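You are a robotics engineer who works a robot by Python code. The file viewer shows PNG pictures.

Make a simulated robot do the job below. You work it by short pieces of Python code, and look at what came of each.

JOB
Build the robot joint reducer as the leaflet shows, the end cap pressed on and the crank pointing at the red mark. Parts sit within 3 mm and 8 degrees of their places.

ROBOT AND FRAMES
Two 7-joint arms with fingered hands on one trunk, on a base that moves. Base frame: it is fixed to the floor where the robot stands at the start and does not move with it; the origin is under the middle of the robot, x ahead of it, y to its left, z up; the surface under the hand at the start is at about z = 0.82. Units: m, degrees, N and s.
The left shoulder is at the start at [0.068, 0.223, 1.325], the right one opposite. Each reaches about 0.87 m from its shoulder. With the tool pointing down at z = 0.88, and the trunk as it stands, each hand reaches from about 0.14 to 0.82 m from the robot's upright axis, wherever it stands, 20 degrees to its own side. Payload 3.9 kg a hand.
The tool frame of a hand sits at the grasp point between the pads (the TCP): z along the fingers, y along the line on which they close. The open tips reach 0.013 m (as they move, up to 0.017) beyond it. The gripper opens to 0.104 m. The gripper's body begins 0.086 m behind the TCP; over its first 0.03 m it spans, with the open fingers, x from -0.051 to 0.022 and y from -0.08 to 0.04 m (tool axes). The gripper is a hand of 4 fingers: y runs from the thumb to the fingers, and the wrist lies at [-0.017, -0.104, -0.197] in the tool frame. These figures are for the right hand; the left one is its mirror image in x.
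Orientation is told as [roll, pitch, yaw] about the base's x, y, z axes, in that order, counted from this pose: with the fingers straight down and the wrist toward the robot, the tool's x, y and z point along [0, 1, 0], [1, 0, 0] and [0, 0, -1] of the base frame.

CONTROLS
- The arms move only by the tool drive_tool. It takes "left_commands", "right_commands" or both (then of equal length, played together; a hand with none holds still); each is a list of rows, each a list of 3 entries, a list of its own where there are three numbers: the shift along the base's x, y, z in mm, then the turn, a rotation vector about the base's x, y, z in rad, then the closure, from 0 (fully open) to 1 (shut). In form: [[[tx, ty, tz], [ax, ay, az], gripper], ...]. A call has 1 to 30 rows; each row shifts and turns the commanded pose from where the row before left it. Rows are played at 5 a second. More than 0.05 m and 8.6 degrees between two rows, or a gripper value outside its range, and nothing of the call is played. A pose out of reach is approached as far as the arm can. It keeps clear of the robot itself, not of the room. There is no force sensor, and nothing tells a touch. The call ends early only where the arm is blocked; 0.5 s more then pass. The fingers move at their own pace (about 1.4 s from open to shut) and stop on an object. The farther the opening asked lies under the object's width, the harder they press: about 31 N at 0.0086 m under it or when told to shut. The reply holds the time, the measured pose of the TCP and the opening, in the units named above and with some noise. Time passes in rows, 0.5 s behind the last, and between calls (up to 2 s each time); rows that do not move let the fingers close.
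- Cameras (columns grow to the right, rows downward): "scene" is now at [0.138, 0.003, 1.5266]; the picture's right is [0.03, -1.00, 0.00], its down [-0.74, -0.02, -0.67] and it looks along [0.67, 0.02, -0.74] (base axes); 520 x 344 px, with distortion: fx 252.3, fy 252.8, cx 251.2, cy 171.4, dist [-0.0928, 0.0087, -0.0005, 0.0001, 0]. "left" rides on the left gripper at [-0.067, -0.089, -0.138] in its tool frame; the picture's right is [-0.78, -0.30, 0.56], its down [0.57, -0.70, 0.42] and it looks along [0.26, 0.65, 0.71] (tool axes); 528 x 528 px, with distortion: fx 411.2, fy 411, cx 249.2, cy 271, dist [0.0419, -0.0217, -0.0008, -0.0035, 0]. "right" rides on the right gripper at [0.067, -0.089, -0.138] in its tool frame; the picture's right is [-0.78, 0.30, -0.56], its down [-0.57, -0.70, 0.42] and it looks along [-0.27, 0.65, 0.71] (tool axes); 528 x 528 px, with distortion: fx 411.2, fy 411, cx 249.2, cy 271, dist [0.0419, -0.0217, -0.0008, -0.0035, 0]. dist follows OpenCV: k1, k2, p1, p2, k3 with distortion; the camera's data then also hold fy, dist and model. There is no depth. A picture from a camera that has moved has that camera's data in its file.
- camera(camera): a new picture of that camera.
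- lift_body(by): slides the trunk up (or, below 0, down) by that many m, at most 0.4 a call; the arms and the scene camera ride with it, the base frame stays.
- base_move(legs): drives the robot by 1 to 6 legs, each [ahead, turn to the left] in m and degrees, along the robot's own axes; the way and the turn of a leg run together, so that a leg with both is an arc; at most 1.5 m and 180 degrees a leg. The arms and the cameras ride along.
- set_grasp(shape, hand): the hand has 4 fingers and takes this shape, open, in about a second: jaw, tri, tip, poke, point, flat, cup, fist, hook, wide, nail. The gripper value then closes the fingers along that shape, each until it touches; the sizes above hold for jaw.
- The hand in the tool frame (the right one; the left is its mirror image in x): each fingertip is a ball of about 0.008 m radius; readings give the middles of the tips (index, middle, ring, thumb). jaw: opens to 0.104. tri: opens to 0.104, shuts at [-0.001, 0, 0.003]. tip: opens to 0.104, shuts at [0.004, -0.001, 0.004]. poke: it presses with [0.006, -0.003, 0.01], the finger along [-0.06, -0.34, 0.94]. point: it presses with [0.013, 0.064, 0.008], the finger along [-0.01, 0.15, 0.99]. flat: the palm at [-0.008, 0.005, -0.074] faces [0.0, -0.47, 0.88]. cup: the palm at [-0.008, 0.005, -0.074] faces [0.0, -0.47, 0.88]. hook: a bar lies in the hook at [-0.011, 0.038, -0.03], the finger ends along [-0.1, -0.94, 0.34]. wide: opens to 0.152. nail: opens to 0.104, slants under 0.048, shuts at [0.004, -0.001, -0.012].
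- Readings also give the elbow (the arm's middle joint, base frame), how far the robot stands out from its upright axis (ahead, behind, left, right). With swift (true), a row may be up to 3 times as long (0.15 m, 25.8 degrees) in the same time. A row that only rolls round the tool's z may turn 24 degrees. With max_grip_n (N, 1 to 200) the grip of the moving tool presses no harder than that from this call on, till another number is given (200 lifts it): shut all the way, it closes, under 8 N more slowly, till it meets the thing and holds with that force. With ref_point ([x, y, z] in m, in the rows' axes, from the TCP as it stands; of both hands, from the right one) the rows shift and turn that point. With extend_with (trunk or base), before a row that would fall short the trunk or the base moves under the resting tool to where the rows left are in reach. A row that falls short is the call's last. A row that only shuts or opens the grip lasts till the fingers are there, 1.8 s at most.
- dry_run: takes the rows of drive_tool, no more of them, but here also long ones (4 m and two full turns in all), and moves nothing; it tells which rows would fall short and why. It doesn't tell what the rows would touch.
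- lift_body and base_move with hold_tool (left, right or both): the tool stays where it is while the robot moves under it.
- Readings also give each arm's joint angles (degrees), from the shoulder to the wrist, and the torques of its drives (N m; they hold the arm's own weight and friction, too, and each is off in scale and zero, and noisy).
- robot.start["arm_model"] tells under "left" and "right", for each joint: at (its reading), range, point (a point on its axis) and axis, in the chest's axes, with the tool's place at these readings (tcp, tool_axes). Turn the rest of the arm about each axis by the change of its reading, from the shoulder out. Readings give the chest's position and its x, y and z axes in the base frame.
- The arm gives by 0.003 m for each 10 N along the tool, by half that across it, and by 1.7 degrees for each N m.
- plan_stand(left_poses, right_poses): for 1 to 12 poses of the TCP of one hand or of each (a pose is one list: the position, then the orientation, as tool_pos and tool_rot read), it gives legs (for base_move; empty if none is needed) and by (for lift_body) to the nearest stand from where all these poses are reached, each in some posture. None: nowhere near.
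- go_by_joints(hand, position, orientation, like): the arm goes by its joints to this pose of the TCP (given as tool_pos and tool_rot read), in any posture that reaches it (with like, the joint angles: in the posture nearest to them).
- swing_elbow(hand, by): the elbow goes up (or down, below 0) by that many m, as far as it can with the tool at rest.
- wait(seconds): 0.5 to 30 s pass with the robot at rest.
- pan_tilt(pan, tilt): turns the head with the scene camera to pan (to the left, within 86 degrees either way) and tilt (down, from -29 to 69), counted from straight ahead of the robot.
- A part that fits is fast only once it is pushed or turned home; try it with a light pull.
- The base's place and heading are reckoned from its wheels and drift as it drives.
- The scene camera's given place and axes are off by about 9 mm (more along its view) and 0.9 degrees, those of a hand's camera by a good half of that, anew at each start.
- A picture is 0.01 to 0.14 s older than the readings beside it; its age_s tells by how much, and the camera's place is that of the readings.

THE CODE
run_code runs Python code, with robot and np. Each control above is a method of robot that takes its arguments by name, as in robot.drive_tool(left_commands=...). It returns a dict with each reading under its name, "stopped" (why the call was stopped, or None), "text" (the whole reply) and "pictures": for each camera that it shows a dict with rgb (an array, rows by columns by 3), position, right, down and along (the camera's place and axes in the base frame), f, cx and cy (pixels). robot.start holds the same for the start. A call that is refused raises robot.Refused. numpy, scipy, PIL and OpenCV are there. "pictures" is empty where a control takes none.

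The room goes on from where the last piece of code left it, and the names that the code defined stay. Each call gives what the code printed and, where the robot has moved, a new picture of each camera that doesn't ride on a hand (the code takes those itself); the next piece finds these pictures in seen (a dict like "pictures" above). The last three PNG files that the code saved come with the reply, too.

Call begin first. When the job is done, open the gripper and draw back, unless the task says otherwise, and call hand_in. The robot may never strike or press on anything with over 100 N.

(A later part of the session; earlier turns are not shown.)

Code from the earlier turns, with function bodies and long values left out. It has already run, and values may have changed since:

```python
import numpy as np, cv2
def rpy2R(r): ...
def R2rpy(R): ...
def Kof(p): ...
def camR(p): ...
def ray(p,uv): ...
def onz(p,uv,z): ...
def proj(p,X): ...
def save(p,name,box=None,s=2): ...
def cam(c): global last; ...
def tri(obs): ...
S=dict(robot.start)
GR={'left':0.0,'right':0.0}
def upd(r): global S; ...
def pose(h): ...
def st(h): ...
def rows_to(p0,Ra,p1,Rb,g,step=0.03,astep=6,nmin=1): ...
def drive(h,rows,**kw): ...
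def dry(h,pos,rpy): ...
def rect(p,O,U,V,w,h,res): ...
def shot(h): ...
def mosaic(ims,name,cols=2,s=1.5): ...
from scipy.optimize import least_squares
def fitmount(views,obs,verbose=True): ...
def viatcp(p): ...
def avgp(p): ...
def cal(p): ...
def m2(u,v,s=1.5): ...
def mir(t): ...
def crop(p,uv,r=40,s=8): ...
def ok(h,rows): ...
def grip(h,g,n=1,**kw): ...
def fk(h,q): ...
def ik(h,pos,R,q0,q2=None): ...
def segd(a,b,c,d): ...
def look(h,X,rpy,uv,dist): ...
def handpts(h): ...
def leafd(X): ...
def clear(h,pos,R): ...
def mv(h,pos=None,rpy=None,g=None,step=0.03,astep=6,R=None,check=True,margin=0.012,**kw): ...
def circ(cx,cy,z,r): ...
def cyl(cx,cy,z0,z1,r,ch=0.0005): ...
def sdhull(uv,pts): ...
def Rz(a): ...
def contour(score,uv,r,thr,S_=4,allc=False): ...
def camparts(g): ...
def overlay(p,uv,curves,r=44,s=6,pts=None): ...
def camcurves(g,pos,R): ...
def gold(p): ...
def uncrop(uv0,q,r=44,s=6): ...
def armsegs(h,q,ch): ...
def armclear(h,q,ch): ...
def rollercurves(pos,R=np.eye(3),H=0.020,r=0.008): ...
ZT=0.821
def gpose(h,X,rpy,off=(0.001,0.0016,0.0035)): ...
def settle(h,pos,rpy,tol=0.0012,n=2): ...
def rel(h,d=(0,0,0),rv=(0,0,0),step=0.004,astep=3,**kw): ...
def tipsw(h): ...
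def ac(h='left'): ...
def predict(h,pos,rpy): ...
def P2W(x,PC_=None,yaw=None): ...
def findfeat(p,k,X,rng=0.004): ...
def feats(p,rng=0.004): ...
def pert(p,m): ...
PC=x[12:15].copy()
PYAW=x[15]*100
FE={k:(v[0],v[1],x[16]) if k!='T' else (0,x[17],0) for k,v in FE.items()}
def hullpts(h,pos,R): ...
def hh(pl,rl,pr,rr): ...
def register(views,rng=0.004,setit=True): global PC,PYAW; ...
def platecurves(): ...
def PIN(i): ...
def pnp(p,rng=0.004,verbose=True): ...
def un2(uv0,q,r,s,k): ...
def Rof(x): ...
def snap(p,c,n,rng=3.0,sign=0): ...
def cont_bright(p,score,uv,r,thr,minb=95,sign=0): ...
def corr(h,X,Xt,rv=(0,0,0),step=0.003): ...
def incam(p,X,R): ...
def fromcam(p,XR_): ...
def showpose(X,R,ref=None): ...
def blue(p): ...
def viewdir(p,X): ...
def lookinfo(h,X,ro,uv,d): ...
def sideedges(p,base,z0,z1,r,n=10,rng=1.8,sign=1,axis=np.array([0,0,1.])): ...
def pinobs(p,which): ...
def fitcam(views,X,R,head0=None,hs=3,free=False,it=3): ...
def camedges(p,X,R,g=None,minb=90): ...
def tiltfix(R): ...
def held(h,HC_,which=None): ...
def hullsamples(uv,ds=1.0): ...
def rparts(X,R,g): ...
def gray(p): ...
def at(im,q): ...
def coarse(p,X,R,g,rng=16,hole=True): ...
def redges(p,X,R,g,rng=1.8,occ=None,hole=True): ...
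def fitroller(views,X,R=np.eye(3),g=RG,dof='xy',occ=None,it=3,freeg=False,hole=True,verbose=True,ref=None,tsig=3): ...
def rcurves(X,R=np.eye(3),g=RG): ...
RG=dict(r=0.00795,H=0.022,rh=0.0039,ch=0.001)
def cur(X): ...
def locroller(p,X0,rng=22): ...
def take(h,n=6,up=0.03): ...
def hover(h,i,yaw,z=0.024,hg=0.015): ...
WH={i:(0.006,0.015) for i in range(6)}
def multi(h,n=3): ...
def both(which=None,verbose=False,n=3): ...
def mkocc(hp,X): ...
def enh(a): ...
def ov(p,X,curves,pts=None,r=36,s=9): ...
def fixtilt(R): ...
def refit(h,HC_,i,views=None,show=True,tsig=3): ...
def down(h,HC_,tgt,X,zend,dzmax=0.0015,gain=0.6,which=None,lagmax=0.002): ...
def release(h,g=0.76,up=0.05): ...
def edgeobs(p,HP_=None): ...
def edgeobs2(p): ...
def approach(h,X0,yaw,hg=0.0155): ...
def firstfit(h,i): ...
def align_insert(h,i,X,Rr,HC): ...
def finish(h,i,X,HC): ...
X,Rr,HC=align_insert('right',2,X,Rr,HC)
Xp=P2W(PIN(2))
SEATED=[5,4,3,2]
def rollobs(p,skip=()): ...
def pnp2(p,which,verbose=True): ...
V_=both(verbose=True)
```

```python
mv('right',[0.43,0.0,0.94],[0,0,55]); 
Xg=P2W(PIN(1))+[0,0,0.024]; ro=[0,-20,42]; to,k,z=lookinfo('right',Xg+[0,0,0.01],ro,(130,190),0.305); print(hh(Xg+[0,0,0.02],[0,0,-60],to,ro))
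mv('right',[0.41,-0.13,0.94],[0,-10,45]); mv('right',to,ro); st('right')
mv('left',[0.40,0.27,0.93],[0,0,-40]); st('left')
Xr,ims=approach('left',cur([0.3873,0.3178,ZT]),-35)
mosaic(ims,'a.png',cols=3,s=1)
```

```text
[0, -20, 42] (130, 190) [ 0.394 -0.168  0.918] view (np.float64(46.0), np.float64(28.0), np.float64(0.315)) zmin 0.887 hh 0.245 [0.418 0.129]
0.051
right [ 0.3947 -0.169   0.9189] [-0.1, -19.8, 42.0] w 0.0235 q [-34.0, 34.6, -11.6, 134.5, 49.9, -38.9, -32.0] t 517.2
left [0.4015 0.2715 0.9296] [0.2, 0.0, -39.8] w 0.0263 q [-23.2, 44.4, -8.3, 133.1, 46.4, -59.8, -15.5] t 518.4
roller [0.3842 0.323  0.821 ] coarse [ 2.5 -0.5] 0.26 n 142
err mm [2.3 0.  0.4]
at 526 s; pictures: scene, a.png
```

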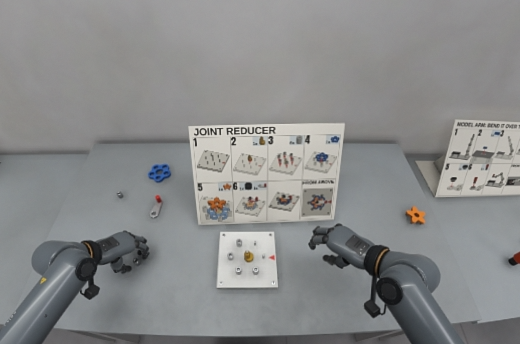

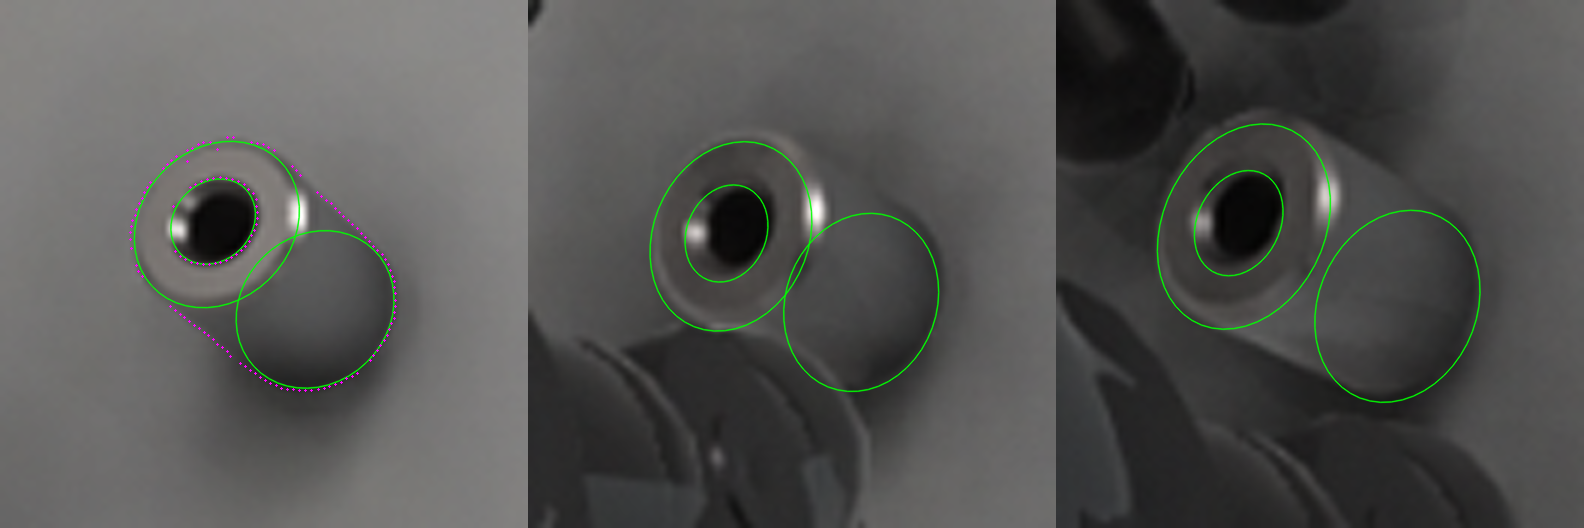

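```python
rel('left',(-0.0013,-0.0003,0)); a,b=take('left')
hover('left',1,-60,z=0.026); st('left')
_=both(verbose=True,n=1)
X,Rr,HC=firstfit('left',1)
```

```text
[[-0.0077, 0.0111, 0.0036], [0.0112, 0.0074, 0.0045], [0.0297, -0.0049, -0.0631], [0.0004, -0.0151, 0.0018]]
[[-0.0077, 0.0111, 0.0036], [0.0112, 0.0074, 0.0045], [0.0297, -0.0049, -0.0631], [0.0004, -0.0151, 0.0018]] 0.0081
left [ 0.4448 -0.0061  0.8814] [0.0, 0.1, -59.8] w 0.0093 q [8.4, 20.6, -46.4, 110.1, 25.7, -63.3, -8.7] t 537.1
left ['T'] [0] [-0.] [0, 3, 3, 3] [(5, [-1.0, -0.8]), (4, [0.1, 0.5])]
right ['SFR', 'T'] [0] [-0.03] [0, 0] []
prior [ 1.   1.1 26.2]
104 pos [-0.82  0.64 25.45] tilt about x,y [-0.8  1.7] head -0.0
97 pos [-0.78  0.62 25.51] tilt about x,y [-0.6  1. ] head -0.0
96 pos [-0.78  0.62 25.53] tilt about x,y [-0.6  0.9] head -0.0
94 pos [-0.78  0.62 25.54] tilt about x,y [-0.6  0.9] head -0.0
at 538 s; pictures: scene, a.png
```

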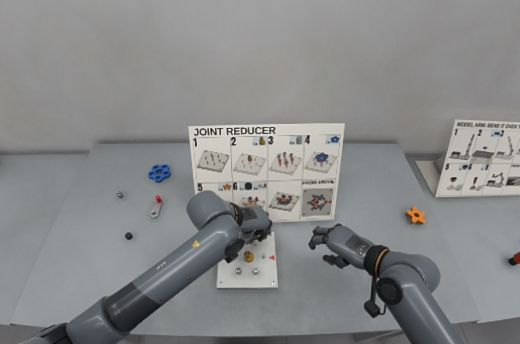

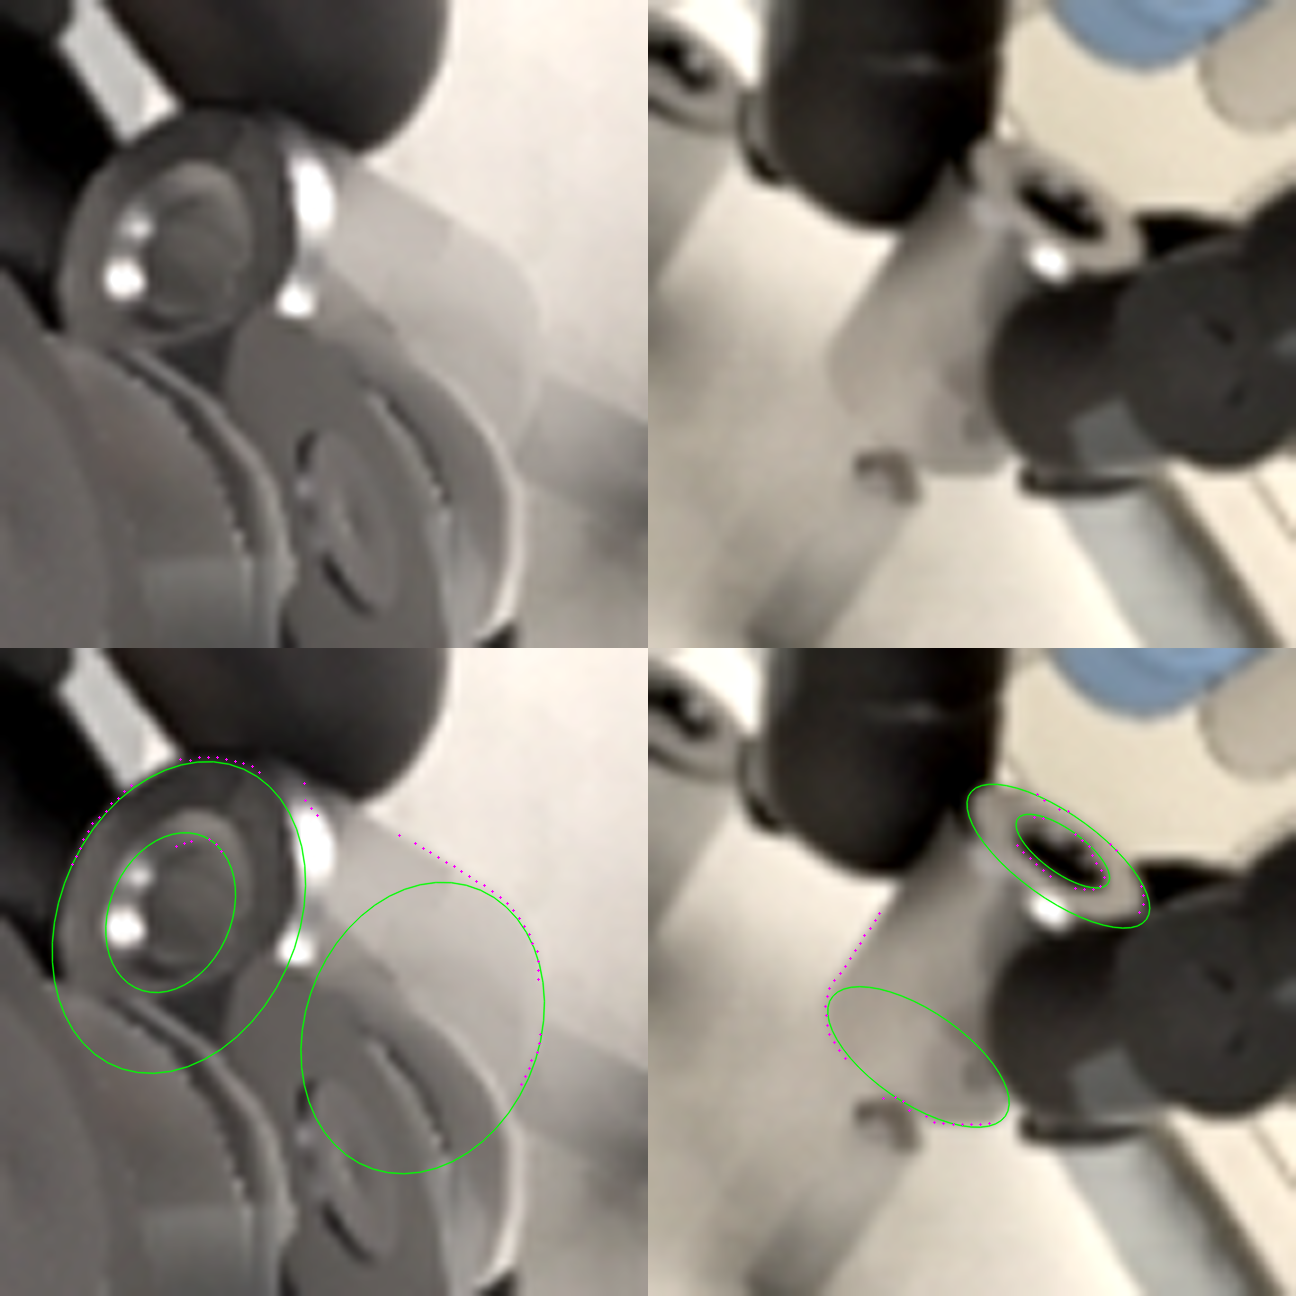

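```python
X,Rr,HC=align_insert('left',1,X,Rr,HC)
```

```text
rigid pos [ 0.08 -0.53 21.59] tilt about x,y [-0.3  0.7] head -0.0
pos [ 0.14 -0.51 21.81] tilt about x,y [ 1.  -0.9] head -0.0
  n [(61, 0), (47, 20)] med 0.14 
[-0.7  0.3 20.2] [-0.3 -0.8 18.2] [ 0.6  0.1 17. ] [-0.1  0.6 16.2] [ 0.   0.4 13.7] 
rigid pos [ 0.03  0.38 13.76] tilt about x,y [ 0.9 -0.9] head -0.0
pos [ 0.1  -0.38 13.81] tilt about x,y [-2.2  0.2] head -0.0
  n [(54, 0), (47, 23)] med 0.14
at 546 s; pictures: scene, a.png
```

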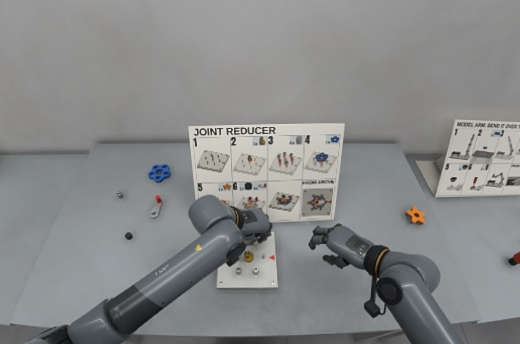

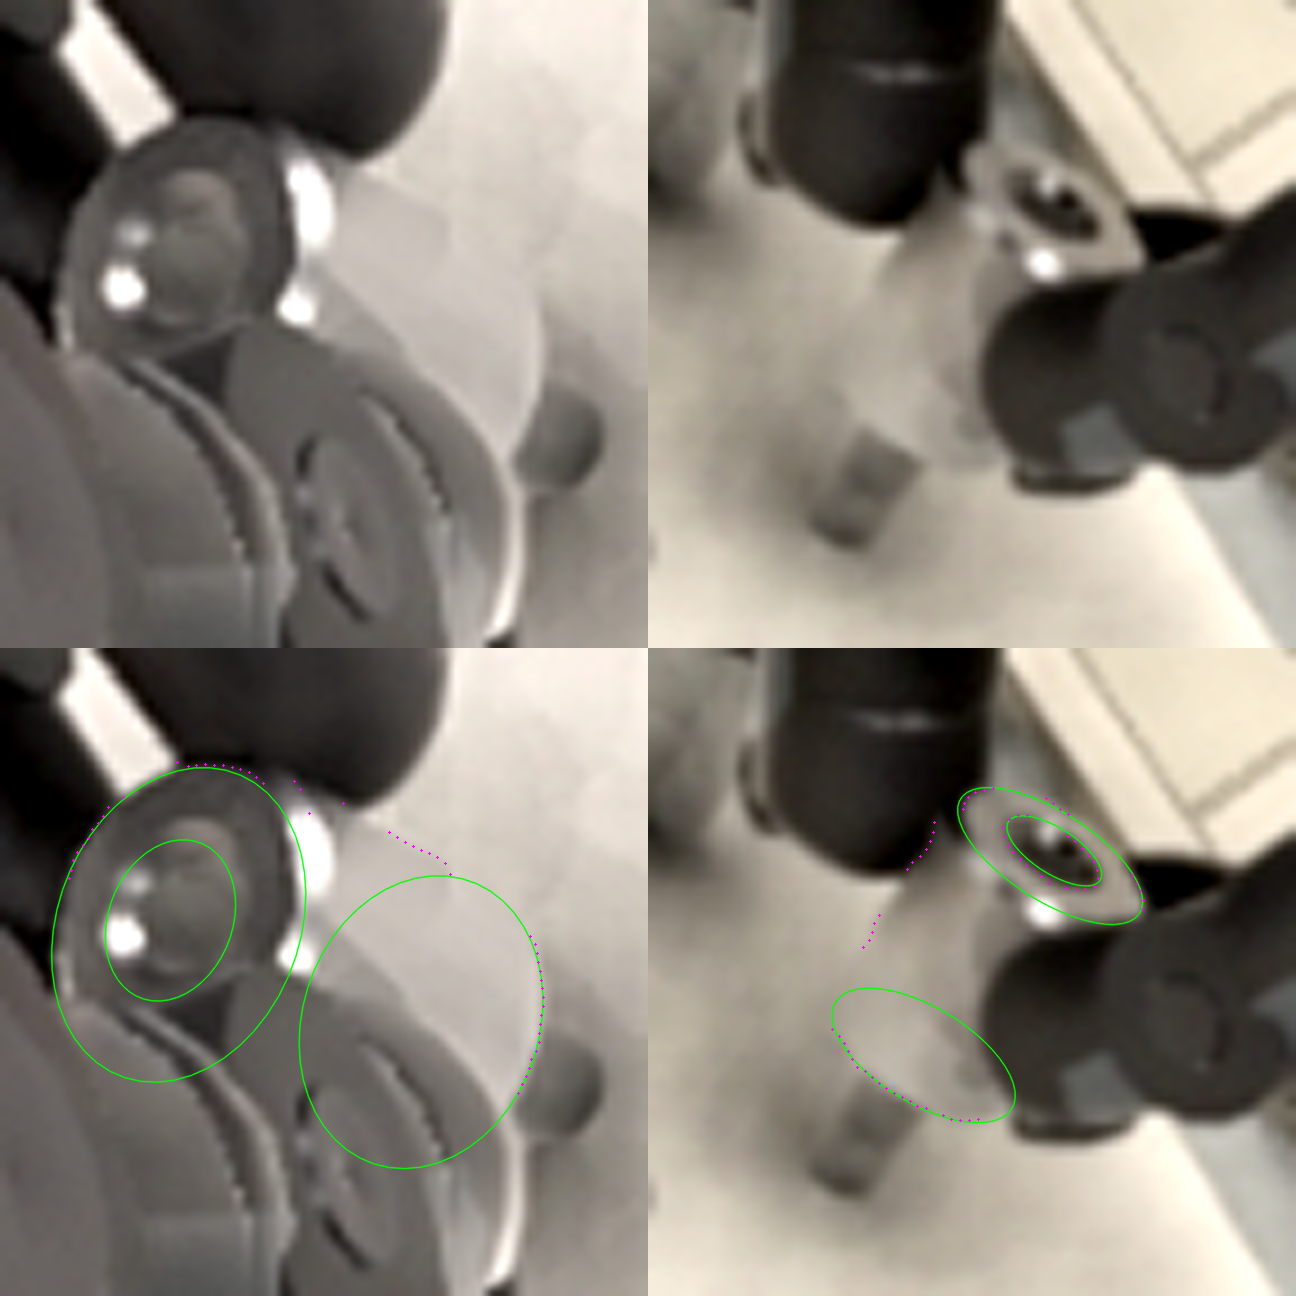

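```python
finish('left',1,X,HC); SEATED.append(1)
mv('left',[0.42,0.06,0.94],[0,0,-50]); mv('left',[0.44,0.30,0.95],[0,0,-35])
Xr,ims=approach('left',cur([0.6075,0.4405,ZT]),-25)
mosaic(ims,'a.png',cols=3,s=1)
```

```text
[-0.1 -0.7 10.2] [ 0.2 -0.7  5.6] [ 0.4 -0.4  1.9] [0.3 0.2 1. ] 
roller [0.6071 0.4469 0.821 ] coarse [-2. -6.] 0.24 n 129
err mm [-1.1 -0.1  1.5]
at 567 s; pictures: scene, b.png, a.png
```

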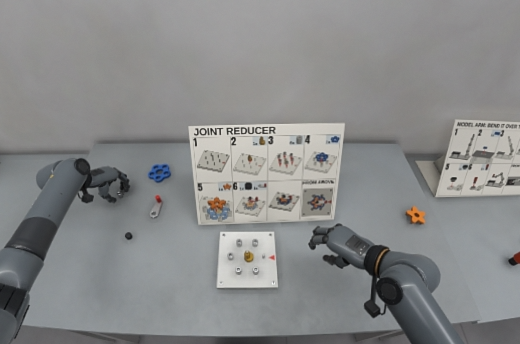

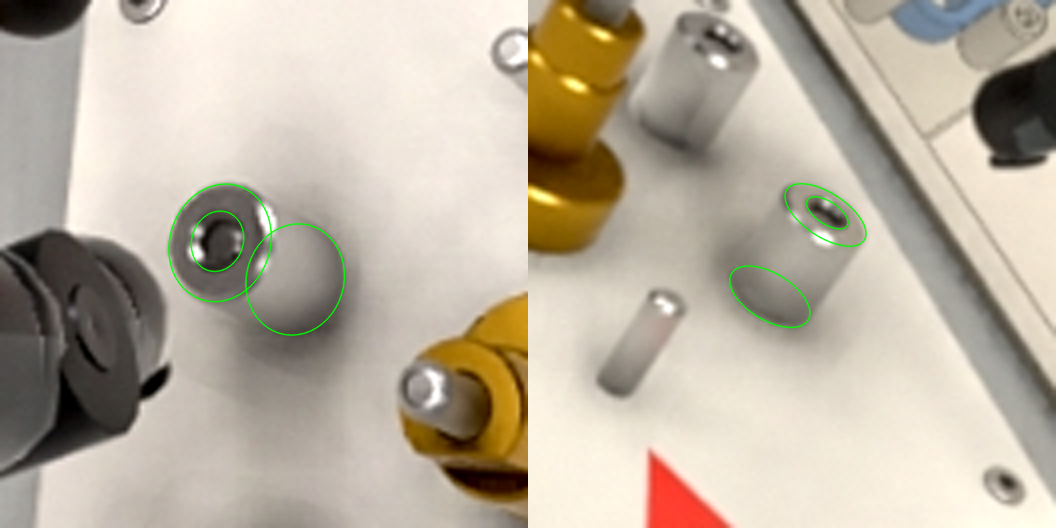

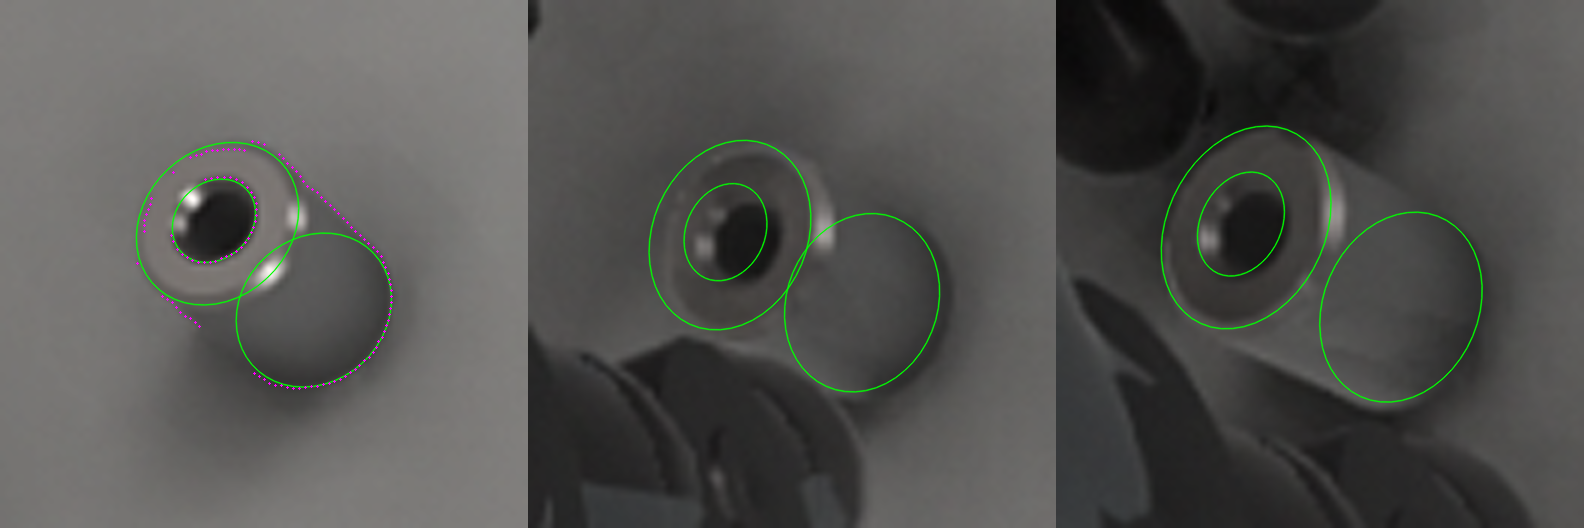

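```python
rel('left',(0.0003,0,-0.0005)); a,b=take('left')
Xg=P2W(PIN(0))+[0,0,0.024]; ro=[0,-20,48]; to,k,z=lookinfo('right',Xg+[0,0,0.01],ro,(130,190),0.305); print(hh(Xg+[0,0,0.02],[0,0,-52],to,ro))
mv('right',to,ro); st('right')
mv('left',[0.59,0.44,0.925]); mv('left',[0.43,0.28,0.925],[0,0,-40])
hover('left',0,-52,z=0.026); st('left')
_=both(verbose=True,n=1)
X,Rr,HC=firstfit('left',0)
```

```text
[[-0.0083, 0.0098, 0.0036], [0.011, 0.0092, 0.0044], [0.0291, -0.0046, -0.0635], [0.0, -0.0153, 0.0026]]
[[-0.0083, 0.0098, 0.0036], [0.011, 0.0092, 0.0044], [0.0295, -0.0048, -0.0638], [-0.0012, -0.0163, 0.0031]] 0.0055
[0, -20, 48] (130, 190) [ 0.373 -0.196  0.918] view (np.float64(52.0), np.float64(28.0), np.float64(0.315)) zmin 0.887 hh 0.543 [0.44  0.148]
0.053
right [ 0.3723 -0.1953  0.9187] [0.0, -20.4, 48.0] w 0.0235 q [-37.3, 44.8, -5.6, 134.5, 70.0, -36.5, -44.5] t 573.6
pose error mm [-2.  -5.4 -1.5]
left [ 0.406 -0.028  0.884] [0.2, 0.1, -52.3] w 0.0087 q [0.8, 16.0, -50.5, 113.6, 10.2, -64.4, 0.9] t 581.7
left ['SNR', 'T'] [] [] [0, 3, 3] [(2, [-0.0, 0.1])]
right ['SFR', 'SNR', 'T'] [] [] [0, 0, 1] [(5, [0.5, -0.2]), (4, [0.3, -0.0]), (3, [0.1, 0.1])]
prior [ 0.3  2.  28. ]
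85 pos [ 0.51  2.9  27.13] tilt about x,y [-0.3  1.3] head -0.0
85 pos [ 0.51  2.9  27.12] tilt about x,y [-0.3  1.3] head -0.0
85 pos [ 0.51  2.9  27.11] tilt about x,y [-0.4  1.3] head -0.0
85 pos [ 0.51  2.9  27.13] tilt about x,y [-0.3  1.3] head -0.0
at 583 s; pictures: scene, a.png
```

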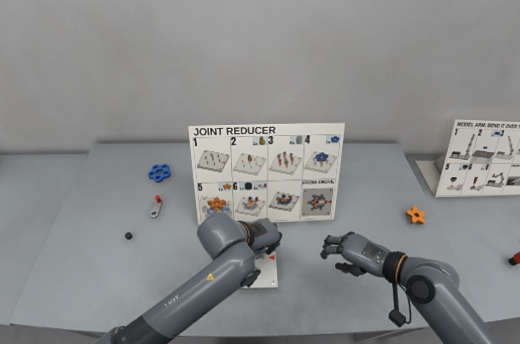

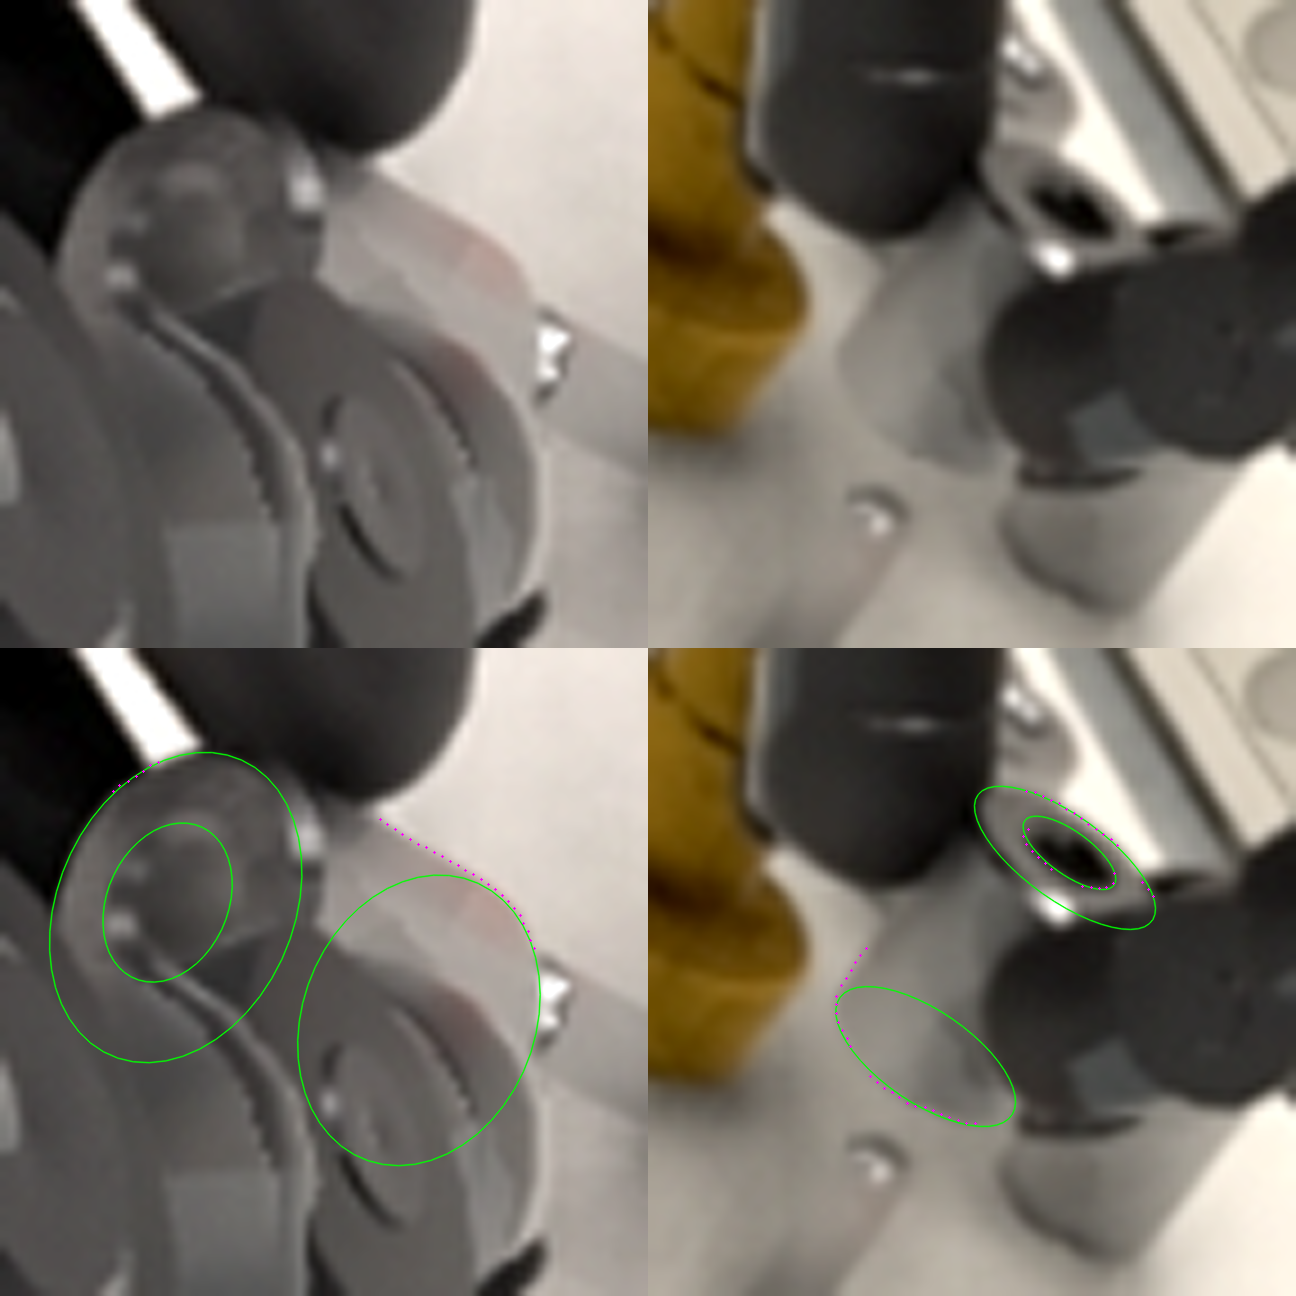

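```python
X,Rr,HC=align_insert('left',0,X,Rr,HC)
```

```text
rigid pos [-0.46  0.25 20.78] tilt about x,y [-0.3  0.8] head -0.0
pos [-0.66  0.37 20.89] tilt about x,y [0.2 0.8] head 0.0
  n [(29, 0), (43, 14)] med 0.16 
[-0.1 -0.1 19.8] [ 0.1 -0.2 17.4] [ 0.  -0.2 16.3] [-0.1 -0.3 15.4] [ 0.  -0.4 14.2] 
rigid pos [-0.02 -0.36 14.2 ] tilt about x,y [0.2 0.8] head 0.0
pos [-0.03 -0.29 14.01] tilt about x,y [0.7 1.9] head 0.0
  n [(40, 0), (42, 16)] med 0.14
at 593 s; pictures: scene, a.png
```

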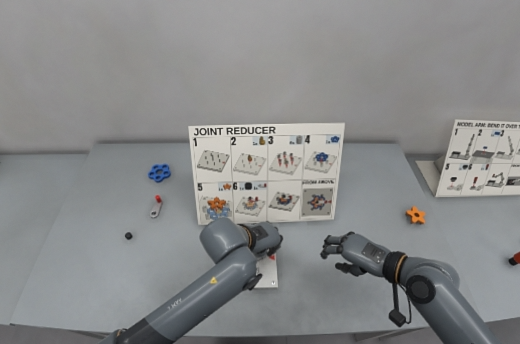

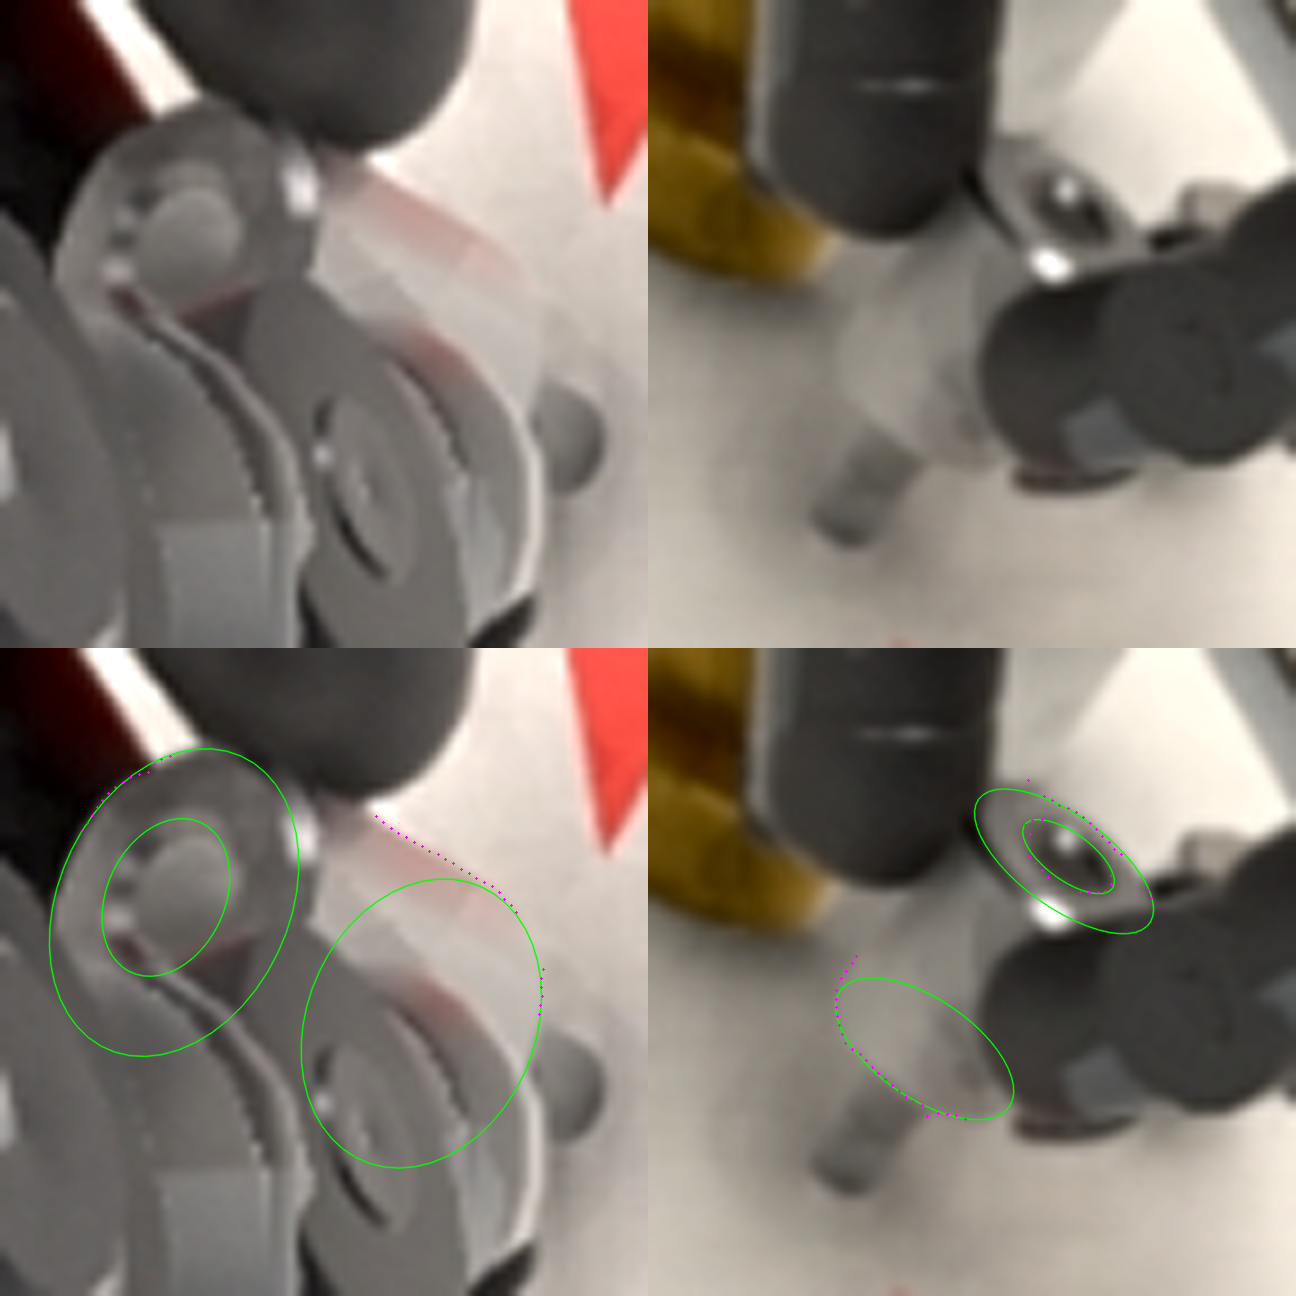

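```python
finish('left',0,X,HC); SEATED.append(0)
rel('left',(0,0,0.02),step=0.01)
CV=[]
for rpy,uv,d in (([0,20,-60],(370,290),0.26),([0,20,-10],(370,290),0.26)):
    t=look('left',PC+[0,0,0.02],rpy,uv,d); print(t)
    mv('left',t,rpy); upd(robot.wait(seconds=0.5)); CV.append(pnp2(cal(multi('left')),WH))
CV.append(pnp2(cal(multi('right')),WH))
X1,R1,CT,g=fitcam(CV,PC,Rz(-89),hs=20)
def top(p,z,half=0.06,res=0.0002,c=(0,0)):
    U=Rz(PYAW)@[0,-1,0];Vv=Rz(PYAW)@[-1,0,0]
    return rect(p,P2W([c[0],c[1],z])-half*U-half*Vv,U,Vv,2*half,2*half,res)
mosaic([top(CV[0],0.022),top(CV[1],0.022),top(CV[0],0.037,0.015,0.00005),top(CV[1],0.037,0.015,0.00005)],'a.png',cols=2,s=1)
```

```text
[-0.6  0.2 10.8] [-0.4  0.1  5.9] [0.4 0.3 2.8] [0.3 0.1 0.6] 
[0.44898068 0.04824243 0.94792506]
left ['SFR', 'SNR', 'T'] [] [] [0, 0, 0, 1, 1, 1, 2, 2, 3, 3, 3, 3] [(5, [-0.7, -1.1]), (2, [-0.5, 0.2]), (1, [-0.8, -0.7]), (0, [0.1, -0.3])]
[0.40896045 0.07009688 0.94792506]
left ['SFR', 'SNL', 'T'] [] [] [0, 0, 0, 1, 1, 1, 2, 2, 3, 3] [(4, [-0.1, 0.0]), (3, [0.4, 0.0]), (2, [0.1, 0.0]), (1, [0.3, 0.2]), (0, [0.4, -0.9])]
right ['SFR', 'T'] [] [] [0, 0, 1] [(5, [0.3, -0.1]), (4, [0.1, -0.1]), (3, [-0.1, 0.1]), (2, [0.0, 0.2]), (1, [-0.0, 0.1]), (0, [-0.2, -0.1])]
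pos [-0.44  0.07 -0.02] tilt about x,y [-0.5  1. ] head -87.5
[31, 21, 123] 0.18 [ 4.5  12.85 11.8   7.9  27.9   6.9  37.1   5.  ]
at 608 s; pictures: scene, b.png, a.png
```

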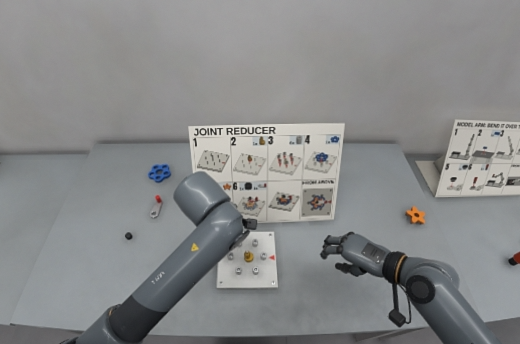

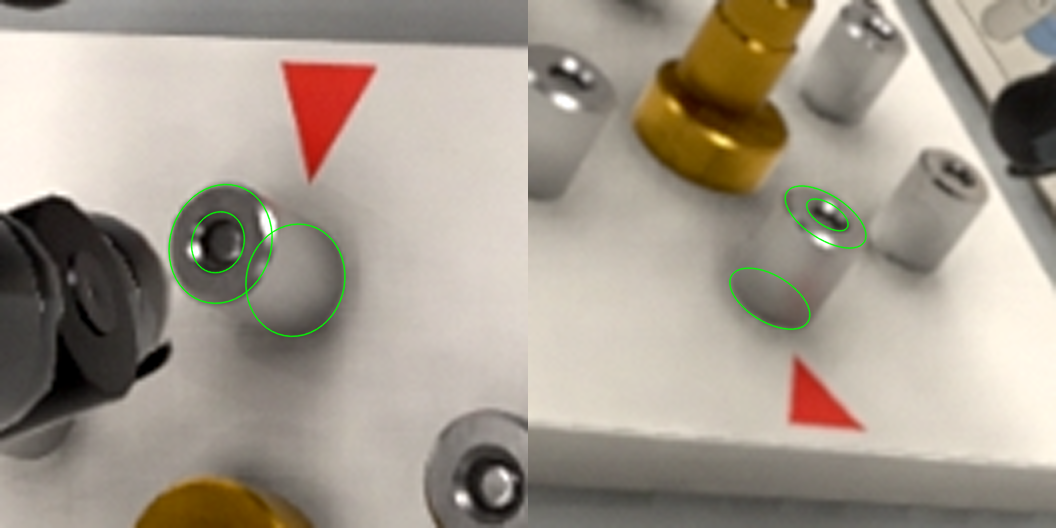

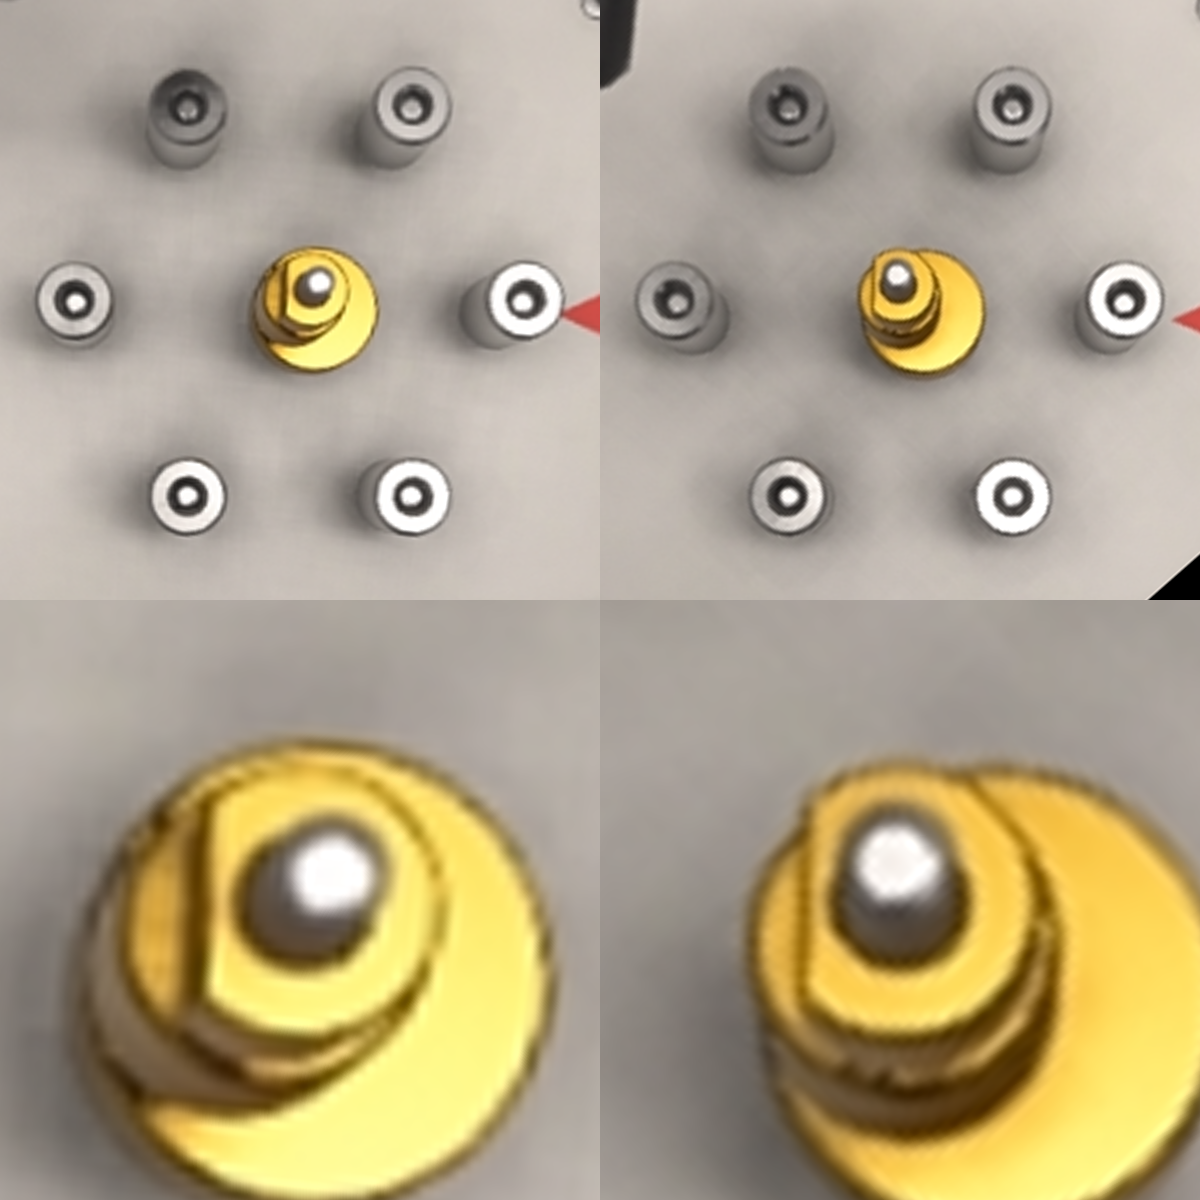

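```python
mv('right',[0.37,-0.26,1.04],[0,-10,48]); mv('left',[0.45,0.30,1.06],[0,0,-25])
upd(robot.lift_body(by=-0.1)); print(S['chest position']); st('left'); st('right')
upd(robot.set_grasp(shape='tip',hand='left')); GR['left']=0.0
for g in(0.05,0.3): grip('left',g); grip('left',g,2); print(S['left_gripper_width'],S['left_fingertips'])
XD=cur([0.711,0.3277,0.827]); DV=[]
for rpy in([0,5,-50],[0,10,-5]):
    t=look('left',XD,rpy,(375,260),0.26); print(t.round(3),clear('left',t,rpy2R(rpy)))
    mv('left',t,rpy); upd(robot.wait(seconds=0.5)); DV.append(cal(multi('left',2))); st('left')
mosaic(DV,'a.png',cols=2,s=1.4)
```

```text
pose error mm [ 2.4 -3.7  0. ]
[0.0089, 0.0129, 1.2253]
left [0.4508 0.2986 0.9606] [0.4, -0.1, -25.4] w 0.0234 q [-7.7, 31.1, 5.1, 138.5, 42.1, -88.5, -3.5] t 614.4
right [ 0.3734 -0.262   0.94  ] [0.4, -10.4, 48.1] w 0.0235 q [-66.2, 85.2, 37.4, 143.7, 97.3, -24.8, -29.4] t 614.4
0.0934 [[-0.0114, 0.0556, 0.0042], [0.0102, -0.0031, -0.0457], [0.0303, -0.0068, -0.0546], [-0.0002, -0.0578, 0.0021]]
0.0755 [[-0.0116, 0.0431, 0.0042], [0.0109, -0.0027, -0.0465], [0.0303, -0.0068, -0.0546], [0.0005, -0.0452, 0.003]]
[0.732 0.412 0.908] (0.0697363078836668, 0.1944191224494466)
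DRY: left hand would fall short: row 11 (row 11: the arm is stretched; short by 0.015 m and 1.0 degrees; no clear posture reaches the last pose from here; it does with the base 0.1 m ahead and 0.0 to the left; it does with the tool turned by [19.0, -23.0, -3.0] degrees about the base axes; with extend_with the robot looks for a place from which the rows are in reach)
Traceback (most recent call last):
  File "code101", line 9, in <module>
    mv('left',t,rpy); upd(robot.wait(seconds=0.5)); DV.append(cal(multi('left',2))); st('left')
    ~~^^^^^^^^^^^^^^
  File "code33", line 31, in mv
    if check and not ok(h,rows if len(rows)<=30 else rows_to(p0,Ra,p1,Rb,GR[h],0.04,8)): raise RuntimeError('short')
                                                                                         ^^^^^^^^^^^^^^^^^^^^^^^^^^^
RuntimeError: short
at 618 s; pictures: scene
```

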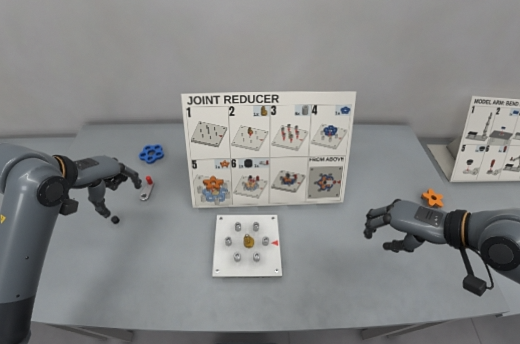

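```python
dry('left',[0.709,0.335,0.834],[0,0,-27])
for rpy,uv in(([0,0,-40],(345,255)),([0,10,0],(375,260))):
    t=look('left',XD,rpy,uv,0.265); print(t.round(3),clear('left',t,rpy2R(rpy)))
    mv('left',t,rpy); upd(robot.wait(seconds=0.5)); DV.append(cal(multi('left',2))); st('left')
mosaic(DV,'a.png',cols=2,s=1.4)
```

```text
every row is in reach
left fingertips at the last pose, as now bent (base frame): [[0.742, 0.306, 0.828], [0.711, 0.346, 0.879], [0.716, 0.365, 0.887], [0.669, 0.355, 0.83]]
[0.696 0.418 0.9  ] (0.10522114532532034, 0.20150794465615182)
left [0.6963 0.4155 0.9001] [-0.1, -0.2, -39.7] w 0.0755 q [42.1, 37.4, -3.8, 55.6, 61.8, -74.4, -47.4] t 621.4
[0.672 0.404 0.916] (0.13986157440936742, 0.14429747247107672)
left [0.6718 0.4048 0.9146] [-0.3, 10.1, -0.3] w 0.0755 q [33.8, 34.7, -6.8, 75.4, 34.5, -79.7, 6.2] t 623.7
at 624 s; pictures: scene, a.png
```

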